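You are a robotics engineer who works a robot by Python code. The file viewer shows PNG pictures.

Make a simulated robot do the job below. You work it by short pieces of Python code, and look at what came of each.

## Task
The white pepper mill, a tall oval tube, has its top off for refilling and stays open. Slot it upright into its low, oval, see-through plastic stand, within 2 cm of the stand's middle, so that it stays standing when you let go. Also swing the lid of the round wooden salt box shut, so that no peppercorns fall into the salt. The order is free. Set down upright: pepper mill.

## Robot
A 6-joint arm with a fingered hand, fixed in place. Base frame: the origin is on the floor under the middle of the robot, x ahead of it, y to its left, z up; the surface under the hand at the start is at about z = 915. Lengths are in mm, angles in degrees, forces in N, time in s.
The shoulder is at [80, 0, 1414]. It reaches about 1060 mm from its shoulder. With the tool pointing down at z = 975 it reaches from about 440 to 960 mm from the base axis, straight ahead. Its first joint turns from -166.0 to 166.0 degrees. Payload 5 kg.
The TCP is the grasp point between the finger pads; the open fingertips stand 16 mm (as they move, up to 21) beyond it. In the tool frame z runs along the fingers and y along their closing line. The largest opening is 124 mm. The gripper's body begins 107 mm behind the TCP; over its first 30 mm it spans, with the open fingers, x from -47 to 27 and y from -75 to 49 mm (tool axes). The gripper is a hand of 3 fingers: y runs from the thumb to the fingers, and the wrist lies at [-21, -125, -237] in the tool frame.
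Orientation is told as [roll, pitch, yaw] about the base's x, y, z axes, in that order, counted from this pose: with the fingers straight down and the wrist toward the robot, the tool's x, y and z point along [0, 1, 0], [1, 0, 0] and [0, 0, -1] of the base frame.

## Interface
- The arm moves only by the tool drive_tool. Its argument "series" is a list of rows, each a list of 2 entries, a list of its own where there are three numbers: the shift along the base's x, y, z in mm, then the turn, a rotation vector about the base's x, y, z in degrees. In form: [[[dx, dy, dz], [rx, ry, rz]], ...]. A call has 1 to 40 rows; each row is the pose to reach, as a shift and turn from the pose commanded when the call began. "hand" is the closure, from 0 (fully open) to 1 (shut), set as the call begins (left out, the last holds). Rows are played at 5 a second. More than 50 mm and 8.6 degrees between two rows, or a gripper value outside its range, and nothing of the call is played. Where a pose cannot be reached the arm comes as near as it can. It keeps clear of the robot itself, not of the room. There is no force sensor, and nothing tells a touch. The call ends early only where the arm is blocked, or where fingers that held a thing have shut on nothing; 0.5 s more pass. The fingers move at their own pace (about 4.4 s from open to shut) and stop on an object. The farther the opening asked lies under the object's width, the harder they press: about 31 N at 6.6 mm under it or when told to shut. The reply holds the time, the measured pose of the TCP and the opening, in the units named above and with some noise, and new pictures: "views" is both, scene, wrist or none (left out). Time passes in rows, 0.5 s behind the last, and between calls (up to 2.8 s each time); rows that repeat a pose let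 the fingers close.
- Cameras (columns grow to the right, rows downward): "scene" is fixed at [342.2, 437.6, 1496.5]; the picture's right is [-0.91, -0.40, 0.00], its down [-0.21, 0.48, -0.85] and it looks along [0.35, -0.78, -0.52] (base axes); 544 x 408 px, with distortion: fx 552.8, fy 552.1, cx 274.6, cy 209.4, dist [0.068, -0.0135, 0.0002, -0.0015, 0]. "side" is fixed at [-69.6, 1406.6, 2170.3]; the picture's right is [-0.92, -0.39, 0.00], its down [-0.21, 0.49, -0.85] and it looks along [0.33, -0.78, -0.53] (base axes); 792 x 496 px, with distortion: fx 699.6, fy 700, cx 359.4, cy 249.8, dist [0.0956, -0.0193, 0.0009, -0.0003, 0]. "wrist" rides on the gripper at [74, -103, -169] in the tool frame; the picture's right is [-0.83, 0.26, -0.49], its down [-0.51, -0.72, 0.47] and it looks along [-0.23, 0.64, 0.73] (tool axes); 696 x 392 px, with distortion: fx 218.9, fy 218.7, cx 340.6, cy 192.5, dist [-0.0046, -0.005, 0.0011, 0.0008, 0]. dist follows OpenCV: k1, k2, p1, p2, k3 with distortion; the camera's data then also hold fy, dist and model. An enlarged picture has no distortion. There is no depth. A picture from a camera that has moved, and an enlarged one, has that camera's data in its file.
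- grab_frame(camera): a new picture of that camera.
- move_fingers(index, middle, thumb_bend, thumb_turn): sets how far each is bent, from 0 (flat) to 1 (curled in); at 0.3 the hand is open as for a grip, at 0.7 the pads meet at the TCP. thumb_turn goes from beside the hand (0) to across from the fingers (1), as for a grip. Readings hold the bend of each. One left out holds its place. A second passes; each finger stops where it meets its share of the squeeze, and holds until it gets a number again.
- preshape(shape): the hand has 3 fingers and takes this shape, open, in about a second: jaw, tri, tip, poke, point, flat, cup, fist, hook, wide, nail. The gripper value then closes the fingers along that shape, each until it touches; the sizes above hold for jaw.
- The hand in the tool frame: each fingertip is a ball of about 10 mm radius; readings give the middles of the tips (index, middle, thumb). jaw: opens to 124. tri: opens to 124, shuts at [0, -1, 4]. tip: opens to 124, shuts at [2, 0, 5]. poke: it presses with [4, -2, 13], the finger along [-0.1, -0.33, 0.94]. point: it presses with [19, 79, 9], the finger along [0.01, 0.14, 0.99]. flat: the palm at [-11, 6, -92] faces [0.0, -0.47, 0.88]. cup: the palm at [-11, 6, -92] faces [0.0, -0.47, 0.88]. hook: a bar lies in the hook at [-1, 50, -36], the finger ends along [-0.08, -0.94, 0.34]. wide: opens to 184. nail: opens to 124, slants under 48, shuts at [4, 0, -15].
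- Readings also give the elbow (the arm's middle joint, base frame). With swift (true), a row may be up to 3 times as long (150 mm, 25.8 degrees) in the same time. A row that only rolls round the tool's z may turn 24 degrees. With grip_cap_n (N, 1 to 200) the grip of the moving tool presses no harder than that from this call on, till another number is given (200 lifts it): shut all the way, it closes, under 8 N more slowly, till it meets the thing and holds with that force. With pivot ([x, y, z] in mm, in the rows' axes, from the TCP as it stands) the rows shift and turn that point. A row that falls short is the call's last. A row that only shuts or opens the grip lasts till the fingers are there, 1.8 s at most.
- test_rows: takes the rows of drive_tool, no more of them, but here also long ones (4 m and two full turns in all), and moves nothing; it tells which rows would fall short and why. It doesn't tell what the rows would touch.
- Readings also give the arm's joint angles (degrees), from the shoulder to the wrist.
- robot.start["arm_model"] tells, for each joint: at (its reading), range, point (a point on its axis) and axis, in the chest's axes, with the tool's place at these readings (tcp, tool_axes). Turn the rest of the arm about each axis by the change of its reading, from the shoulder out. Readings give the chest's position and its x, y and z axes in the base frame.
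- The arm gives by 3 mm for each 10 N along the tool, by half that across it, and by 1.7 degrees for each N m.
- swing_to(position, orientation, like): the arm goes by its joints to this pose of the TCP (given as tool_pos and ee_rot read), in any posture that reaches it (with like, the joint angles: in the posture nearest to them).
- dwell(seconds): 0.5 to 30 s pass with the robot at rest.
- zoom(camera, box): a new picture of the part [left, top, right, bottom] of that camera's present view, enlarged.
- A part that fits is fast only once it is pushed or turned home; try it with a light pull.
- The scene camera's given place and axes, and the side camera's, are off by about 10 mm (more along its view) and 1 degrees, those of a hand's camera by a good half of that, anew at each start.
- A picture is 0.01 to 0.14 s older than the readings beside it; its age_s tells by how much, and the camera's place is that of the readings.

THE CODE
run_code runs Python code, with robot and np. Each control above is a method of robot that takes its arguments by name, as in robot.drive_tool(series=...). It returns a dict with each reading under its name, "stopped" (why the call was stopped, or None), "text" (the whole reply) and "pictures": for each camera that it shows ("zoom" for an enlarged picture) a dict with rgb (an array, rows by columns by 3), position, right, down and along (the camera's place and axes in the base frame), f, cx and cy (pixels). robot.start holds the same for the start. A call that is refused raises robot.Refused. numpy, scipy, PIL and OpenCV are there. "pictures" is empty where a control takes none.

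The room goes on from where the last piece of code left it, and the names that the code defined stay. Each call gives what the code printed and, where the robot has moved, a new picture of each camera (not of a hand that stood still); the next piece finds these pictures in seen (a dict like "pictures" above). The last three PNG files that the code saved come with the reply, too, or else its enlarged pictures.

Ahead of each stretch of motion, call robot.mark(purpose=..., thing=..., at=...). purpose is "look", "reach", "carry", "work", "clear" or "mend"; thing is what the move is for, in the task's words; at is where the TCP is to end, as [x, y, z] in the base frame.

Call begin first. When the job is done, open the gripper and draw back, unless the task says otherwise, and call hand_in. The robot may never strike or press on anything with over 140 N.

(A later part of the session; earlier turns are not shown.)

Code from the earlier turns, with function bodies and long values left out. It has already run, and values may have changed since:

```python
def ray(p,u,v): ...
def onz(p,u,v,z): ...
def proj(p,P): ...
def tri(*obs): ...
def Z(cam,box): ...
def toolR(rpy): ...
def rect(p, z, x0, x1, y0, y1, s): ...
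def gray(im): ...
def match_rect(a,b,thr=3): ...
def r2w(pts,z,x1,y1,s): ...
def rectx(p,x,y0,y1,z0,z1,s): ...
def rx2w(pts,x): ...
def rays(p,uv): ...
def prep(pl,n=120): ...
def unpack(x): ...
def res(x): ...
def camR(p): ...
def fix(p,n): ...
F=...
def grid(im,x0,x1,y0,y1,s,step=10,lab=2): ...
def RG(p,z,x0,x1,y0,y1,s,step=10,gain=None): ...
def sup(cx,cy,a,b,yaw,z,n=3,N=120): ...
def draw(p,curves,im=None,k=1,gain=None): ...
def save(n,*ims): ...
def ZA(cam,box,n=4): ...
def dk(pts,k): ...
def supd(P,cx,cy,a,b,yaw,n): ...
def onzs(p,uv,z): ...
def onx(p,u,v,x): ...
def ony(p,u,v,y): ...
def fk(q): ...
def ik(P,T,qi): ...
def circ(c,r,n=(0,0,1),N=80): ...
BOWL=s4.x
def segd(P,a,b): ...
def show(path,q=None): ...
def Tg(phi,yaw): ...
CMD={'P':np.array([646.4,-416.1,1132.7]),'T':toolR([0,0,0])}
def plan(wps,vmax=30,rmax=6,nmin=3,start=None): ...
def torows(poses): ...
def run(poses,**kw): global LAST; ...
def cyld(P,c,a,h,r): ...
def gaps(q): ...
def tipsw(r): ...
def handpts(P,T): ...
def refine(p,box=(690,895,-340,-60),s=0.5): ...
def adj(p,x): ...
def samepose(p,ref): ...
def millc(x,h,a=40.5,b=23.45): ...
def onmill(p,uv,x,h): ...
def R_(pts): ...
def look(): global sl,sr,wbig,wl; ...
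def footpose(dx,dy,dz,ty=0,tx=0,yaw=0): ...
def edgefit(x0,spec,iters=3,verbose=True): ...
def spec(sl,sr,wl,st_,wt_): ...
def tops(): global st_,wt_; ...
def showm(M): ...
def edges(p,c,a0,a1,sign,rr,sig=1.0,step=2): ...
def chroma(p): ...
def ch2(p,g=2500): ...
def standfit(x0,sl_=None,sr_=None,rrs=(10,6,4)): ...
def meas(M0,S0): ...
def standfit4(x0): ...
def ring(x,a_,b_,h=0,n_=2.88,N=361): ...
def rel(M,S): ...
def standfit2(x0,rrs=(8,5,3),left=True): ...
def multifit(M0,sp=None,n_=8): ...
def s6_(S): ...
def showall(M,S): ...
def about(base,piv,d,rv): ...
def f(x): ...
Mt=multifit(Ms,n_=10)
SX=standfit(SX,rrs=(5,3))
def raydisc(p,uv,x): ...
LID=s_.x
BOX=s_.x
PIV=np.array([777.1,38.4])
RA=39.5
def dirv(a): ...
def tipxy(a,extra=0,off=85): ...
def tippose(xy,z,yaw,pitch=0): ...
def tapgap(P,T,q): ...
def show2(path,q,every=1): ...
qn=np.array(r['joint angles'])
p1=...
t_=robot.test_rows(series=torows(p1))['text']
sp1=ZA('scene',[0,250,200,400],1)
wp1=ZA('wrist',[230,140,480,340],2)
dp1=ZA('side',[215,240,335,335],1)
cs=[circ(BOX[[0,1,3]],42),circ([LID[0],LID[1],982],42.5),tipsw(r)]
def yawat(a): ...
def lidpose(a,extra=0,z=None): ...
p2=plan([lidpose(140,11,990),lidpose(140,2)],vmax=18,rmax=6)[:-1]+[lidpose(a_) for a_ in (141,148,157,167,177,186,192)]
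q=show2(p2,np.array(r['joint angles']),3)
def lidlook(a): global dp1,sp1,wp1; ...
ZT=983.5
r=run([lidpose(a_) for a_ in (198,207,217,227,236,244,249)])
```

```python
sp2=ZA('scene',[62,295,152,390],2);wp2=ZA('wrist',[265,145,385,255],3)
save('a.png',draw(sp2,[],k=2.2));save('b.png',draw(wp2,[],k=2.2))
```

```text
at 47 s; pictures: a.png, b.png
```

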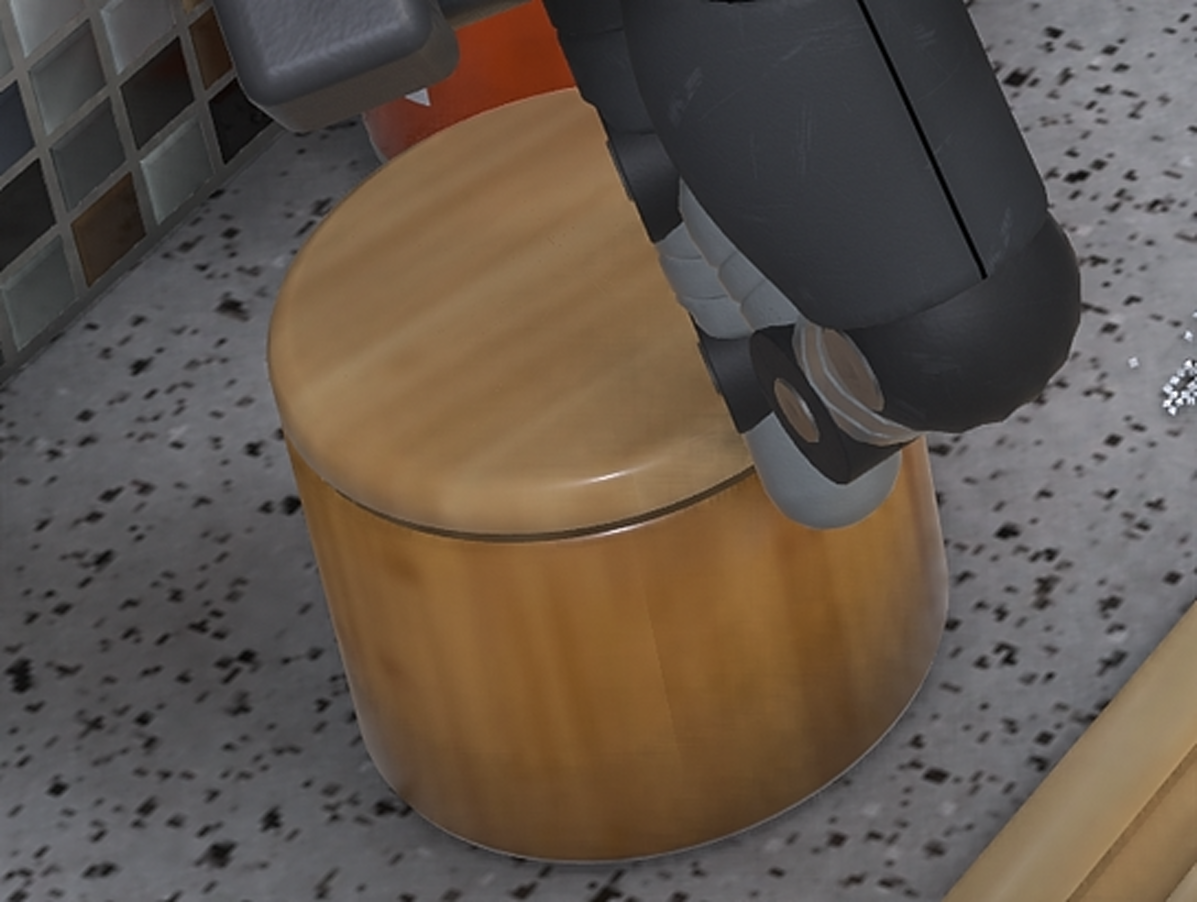

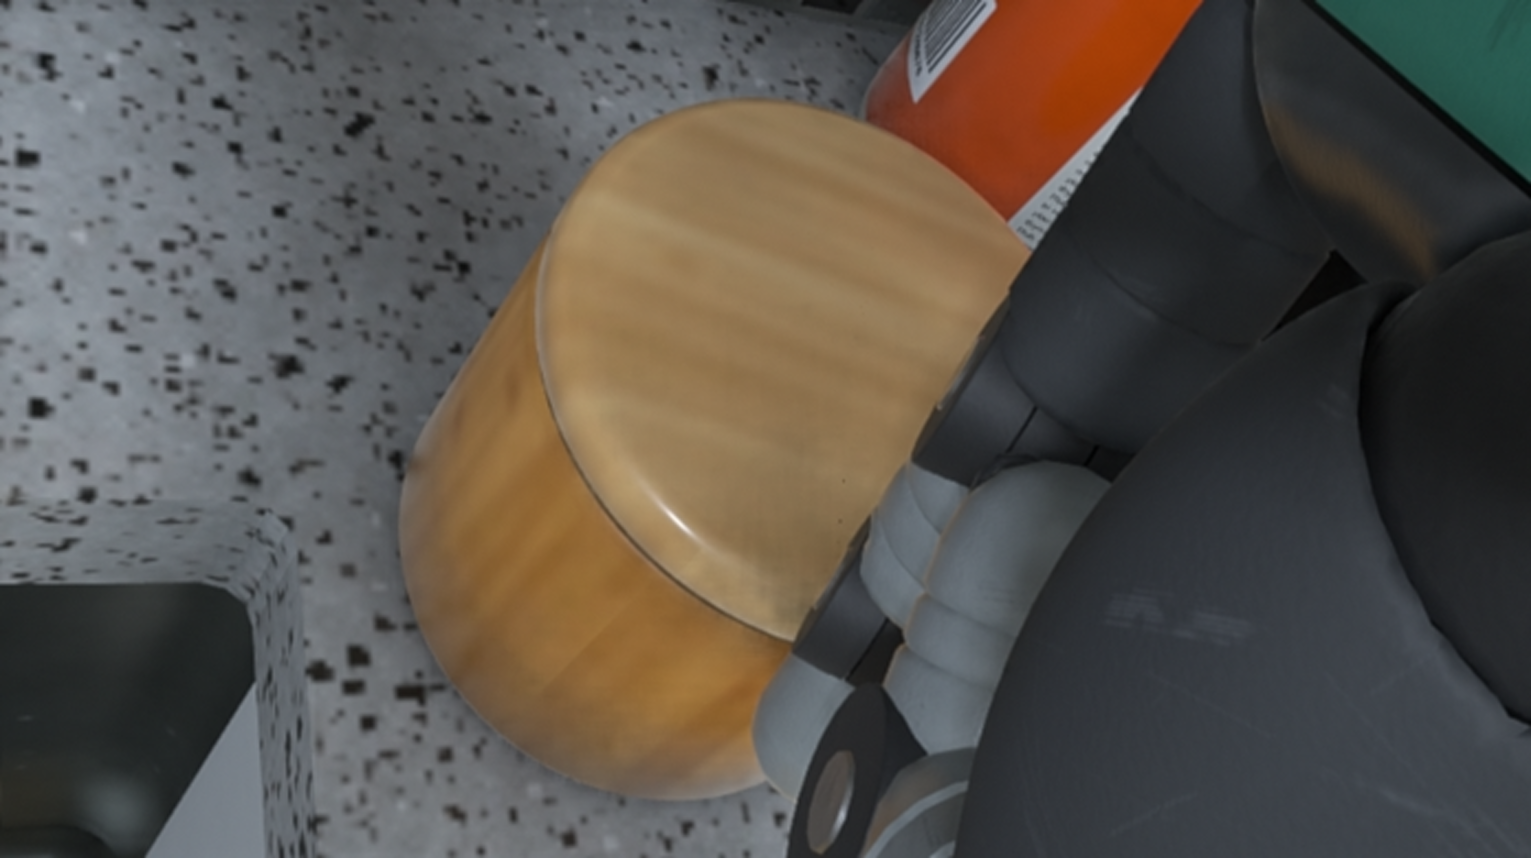

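```python
qn=np.array(r['joint angles'])
def occl(q,cam):
    J,A=fk(q)[2:];o=F[cam]['position'];m=np.array([773,-250,935.]);L=o+(m-o)*np.linspace(0,1,400)[:,None]
    return round(segd(L,J[4]-A[4]*85,J[5])-42)
for P,yaw in [([705,15,1085],-32),([715,30,1085],-32),([730,20,1085],-32),([700,40,1085],-32),([745,20,1085],-32)]:
    q,e=ik(np.array(P,float),toolR([0,0,yaw]),qn);print(P,e.round(1),gaps(q),tapgap(np.array(P),toolR([0,0,yaw]),q),occl(q,'S'),occl(q,'D'))
p3=plan([([705,15,1010],CMD['T']),([712,28,1085],CMD['T'])],vmax=30)
show2(p3,qn);
```

```text
[705, 15, 1085] 0.0 (37, 34) (96, 169) 11 54
[715, 30, 1085] 0.0 (43, 37) (86, 156) -2 41
[730, 20, 1085] 0.0 (39, 33) (84, 162) -1 41
[700, 40, 1085] 0.0 (48, 43) (81, 151) -3 42
[745, 20, 1085] 0.0 (41, 34) (77, 162) -6 36
[707.2  13.9 996. ] q [ -6.9  22.4 104.3 -22.2 -95.8  30.2] e0.0 w [ 589.8   61.4 1233.5] bowl (34, 52) tap (56, 129)
[ 705.    15.2 1012.3] q [ -7.   23.3 105.7 -22.4 -98.   29.4] e0.0 w [ 587.6   62.8 1249.8] bowl (36, 49) tap (58, 133)
[ 705.3   18.3 1036.9] q [  -7.4   25.4  107.   -22.8 -101.1   28.4] e0.0 w [ 588.    65.9 1274.4] bowl (38, 43) tap (64, 140)
[ 707.2   22.6 1061.3] q [  -7.8   27.7  107.7  -23.3 -104.    27.5] e0.0 w [ 589.9   70.2 1298.8] bowl (38, 39) tap (74, 149)
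[ 710.    26.1 1077.2] q [  -8.2   29.4  107.7  -23.7 -105.7   27. ] e0.0 w [ 592.7   73.7 1314.7] bowl (40, 37) tap (83, 155)
[ 712.   28. 1085.] q [  -8.3   30.4  107.5  -23.9 -106.5   26.8] e0.0 w [ 594.6   75.6 1322.5] bowl (42, 37) tap (88, 158)
at 47 s; pictures: none, as the robot has not moved
```

```python
p3=plan([([704,14,1010],CMD['T']),([695,15,1085],CMD['T'])],vmax=30)
q=show2(p3,qn,2)
robot.mark(purpose='clear',thing='lid of the salt box',at=[695,15,1085])
r=run(p3)
r=robot.preshape(shape='jaw');print(r['text'])
f1=ZA('scene',[160,180,250,275],2);f2=ZA('side',[290,225,345,280],2);f3=ZA('scene',[55,290,165,395],2);f4=ZA('side',[225,220,465,385],1)
cs=[ring(s6_(SX),39.95,23,N=120),millc(Mt,0),millc(Mt,98.8)]
save('a.png',draw(f1,cs,k=1.6),draw(f2,cs,k=1.3));save('b.png',draw(f3,[],k=1.6),draw(f4,[circ(BOWL[:3],BOWL[3])],k=1.3))
```

```text
[707.2  13.6 995.9] q [ -6.8  22.4 104.3 -22.2 -95.8  30.2] e0.0 w [ 589.8   61.2 1233.4] bowl (34, 52) tap (57, 129)
[ 699.7   14.5 1036.1] q [  -7.    24.6  108.1  -22.6 -101.4   28. ] e0.0 w [ 582.4   62.  1273.6] bowl (37, 44) tap (67, 144)
[ 695.3   15.  1076.8] q [  -7.2   27.7  110.7  -23.3 -106.7   25.8] e0.0 w [ 578.    62.5 1314.3] bowl (37, 37) tap (90, 166)
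[ 695.   15. 1085.] q [  -7.2   28.5  111.1  -23.4 -107.7   25.3] e0.0 w [ 577.6   62.6 1322.5] bowl (38, 36) tap (96, 171)
stopped None cmd [ 695.   15. 1085.]
clock: 48.4
tool_pos: [696.1, 14.3, 1084.5]
ee_rot: [0.3, 0.1, -31.7]
finger_gap: 0.0
shape: poke
bend: [0.7, 0.93, 1.0, 1.0]
fingertips: [[3.9, 1.5, 4.5], [-13.0, -5.7, -55.5], [8.2, -3.7, -49.5]]
joint angles: [-7.0, 28.4, 0.0, 111.1, -23.0, -107.6, 25.3]
elbow: [311.9, 26.4, 1067.5]
joints allow a turn about the tool's z of: [20.0, -100.0]
chest position: [0.4, 0.5, 1413.0]
chest axes: [[1.0, 0.0, -0.0001], [0.0, 1.0, 0.0], [0.0001, 0.0, 1.0]]
clock: 49.3
tool_pos: [696.0, 14.4, 1084.2]
ee_rot: [0.2, 0.2, -31.7]
finger_gap: 116.8
shape: jaw
bend: [0.33, 0.32, 0.33, 0.97]
fingertips: [[7.6, 65.5, 6.3], [-15.2, 68.1, 4.6], [0.7, -69.8, 3.2]]
joint angles: [-7.0, 28.4, 0.0, 111.1, -23.0, -107.6, 25.3]
elbow: [311.9, 26.4, 1067.5]
chest position: [0.3, 0.5, 1413.0]
chest axes: [[1.0, 0.0, 0.0], [0.0, 1.0, 0.0], [0.0, 0.0, 1.0]]
at 49 s; pictures: scene, wrist, side, a.png, b.png
```

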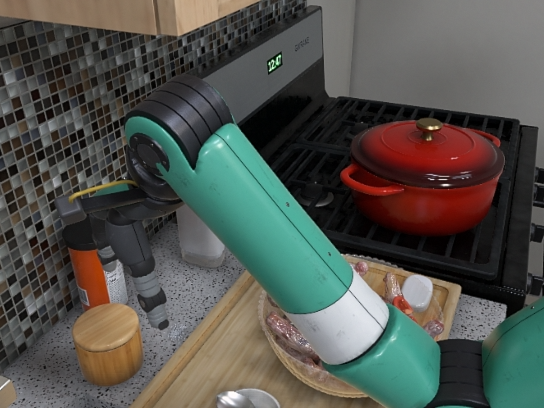

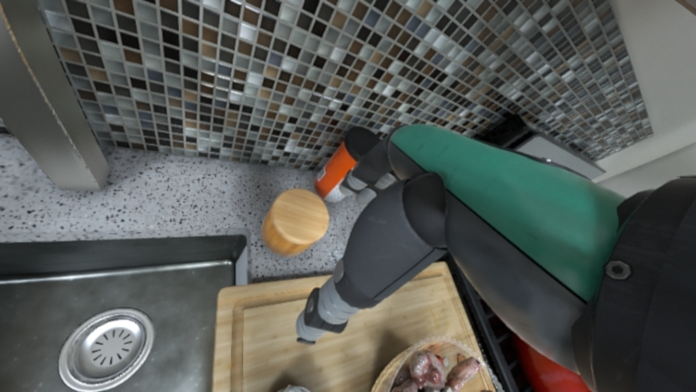

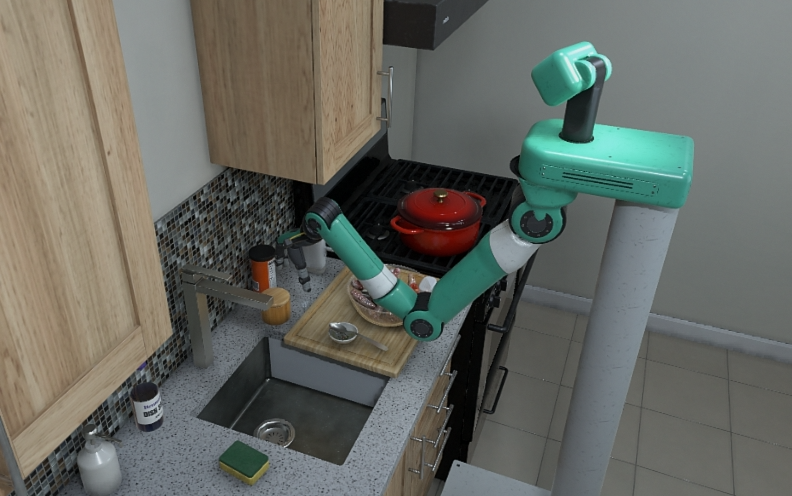

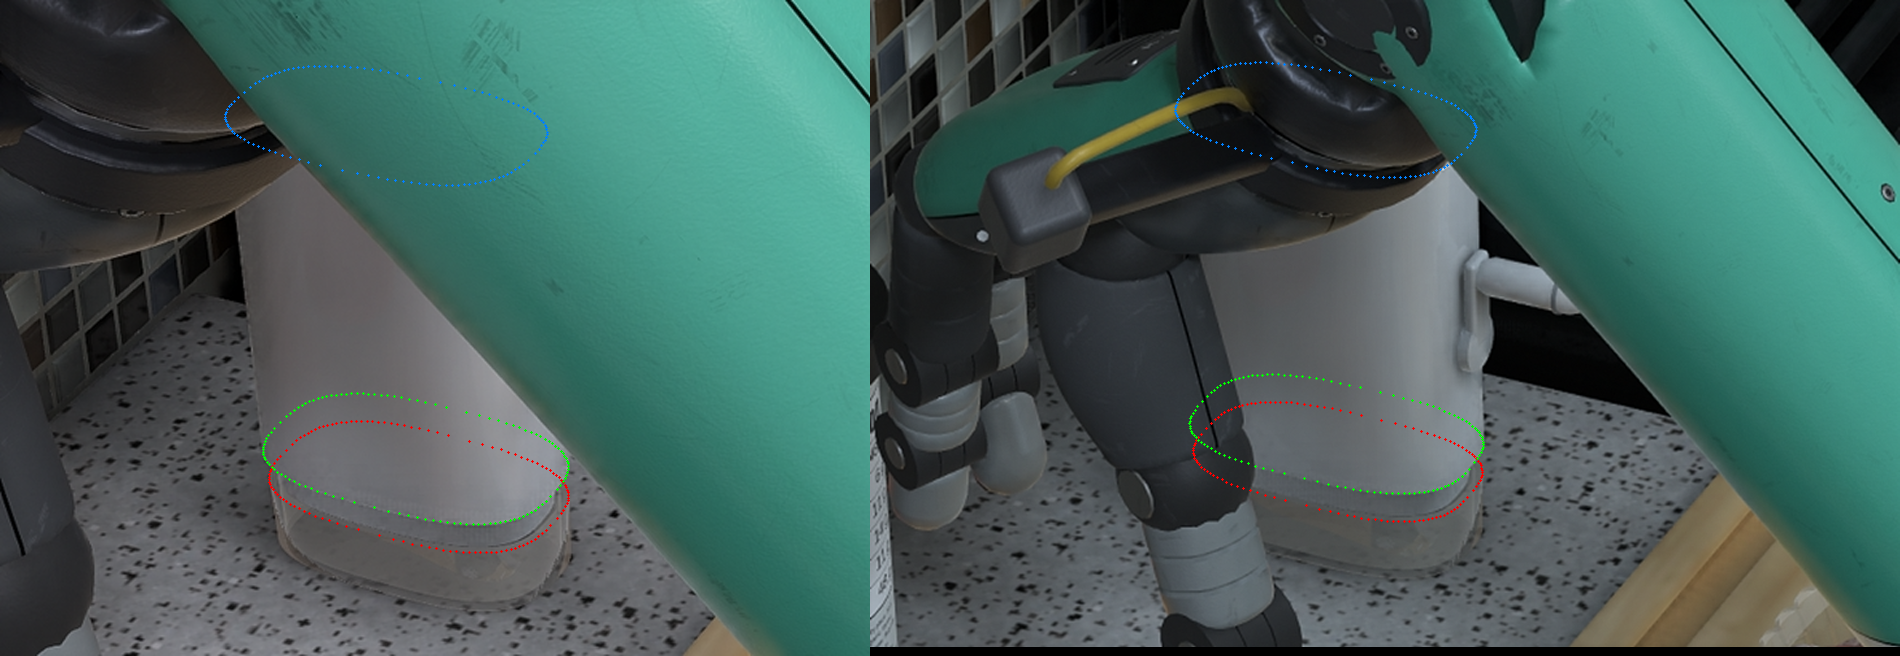

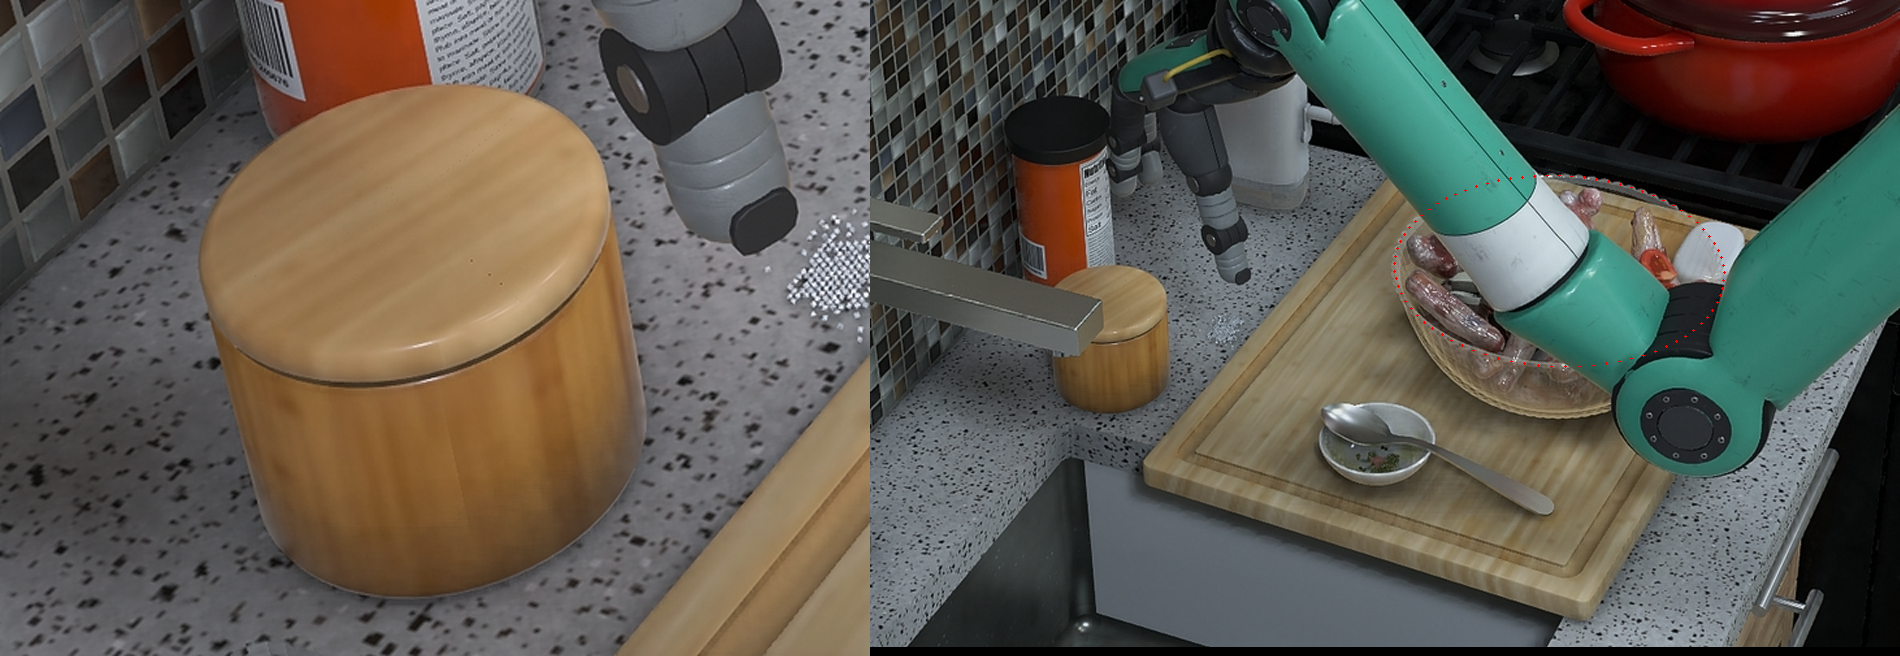

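Request:
hand_in()

```text
Handed in.
```

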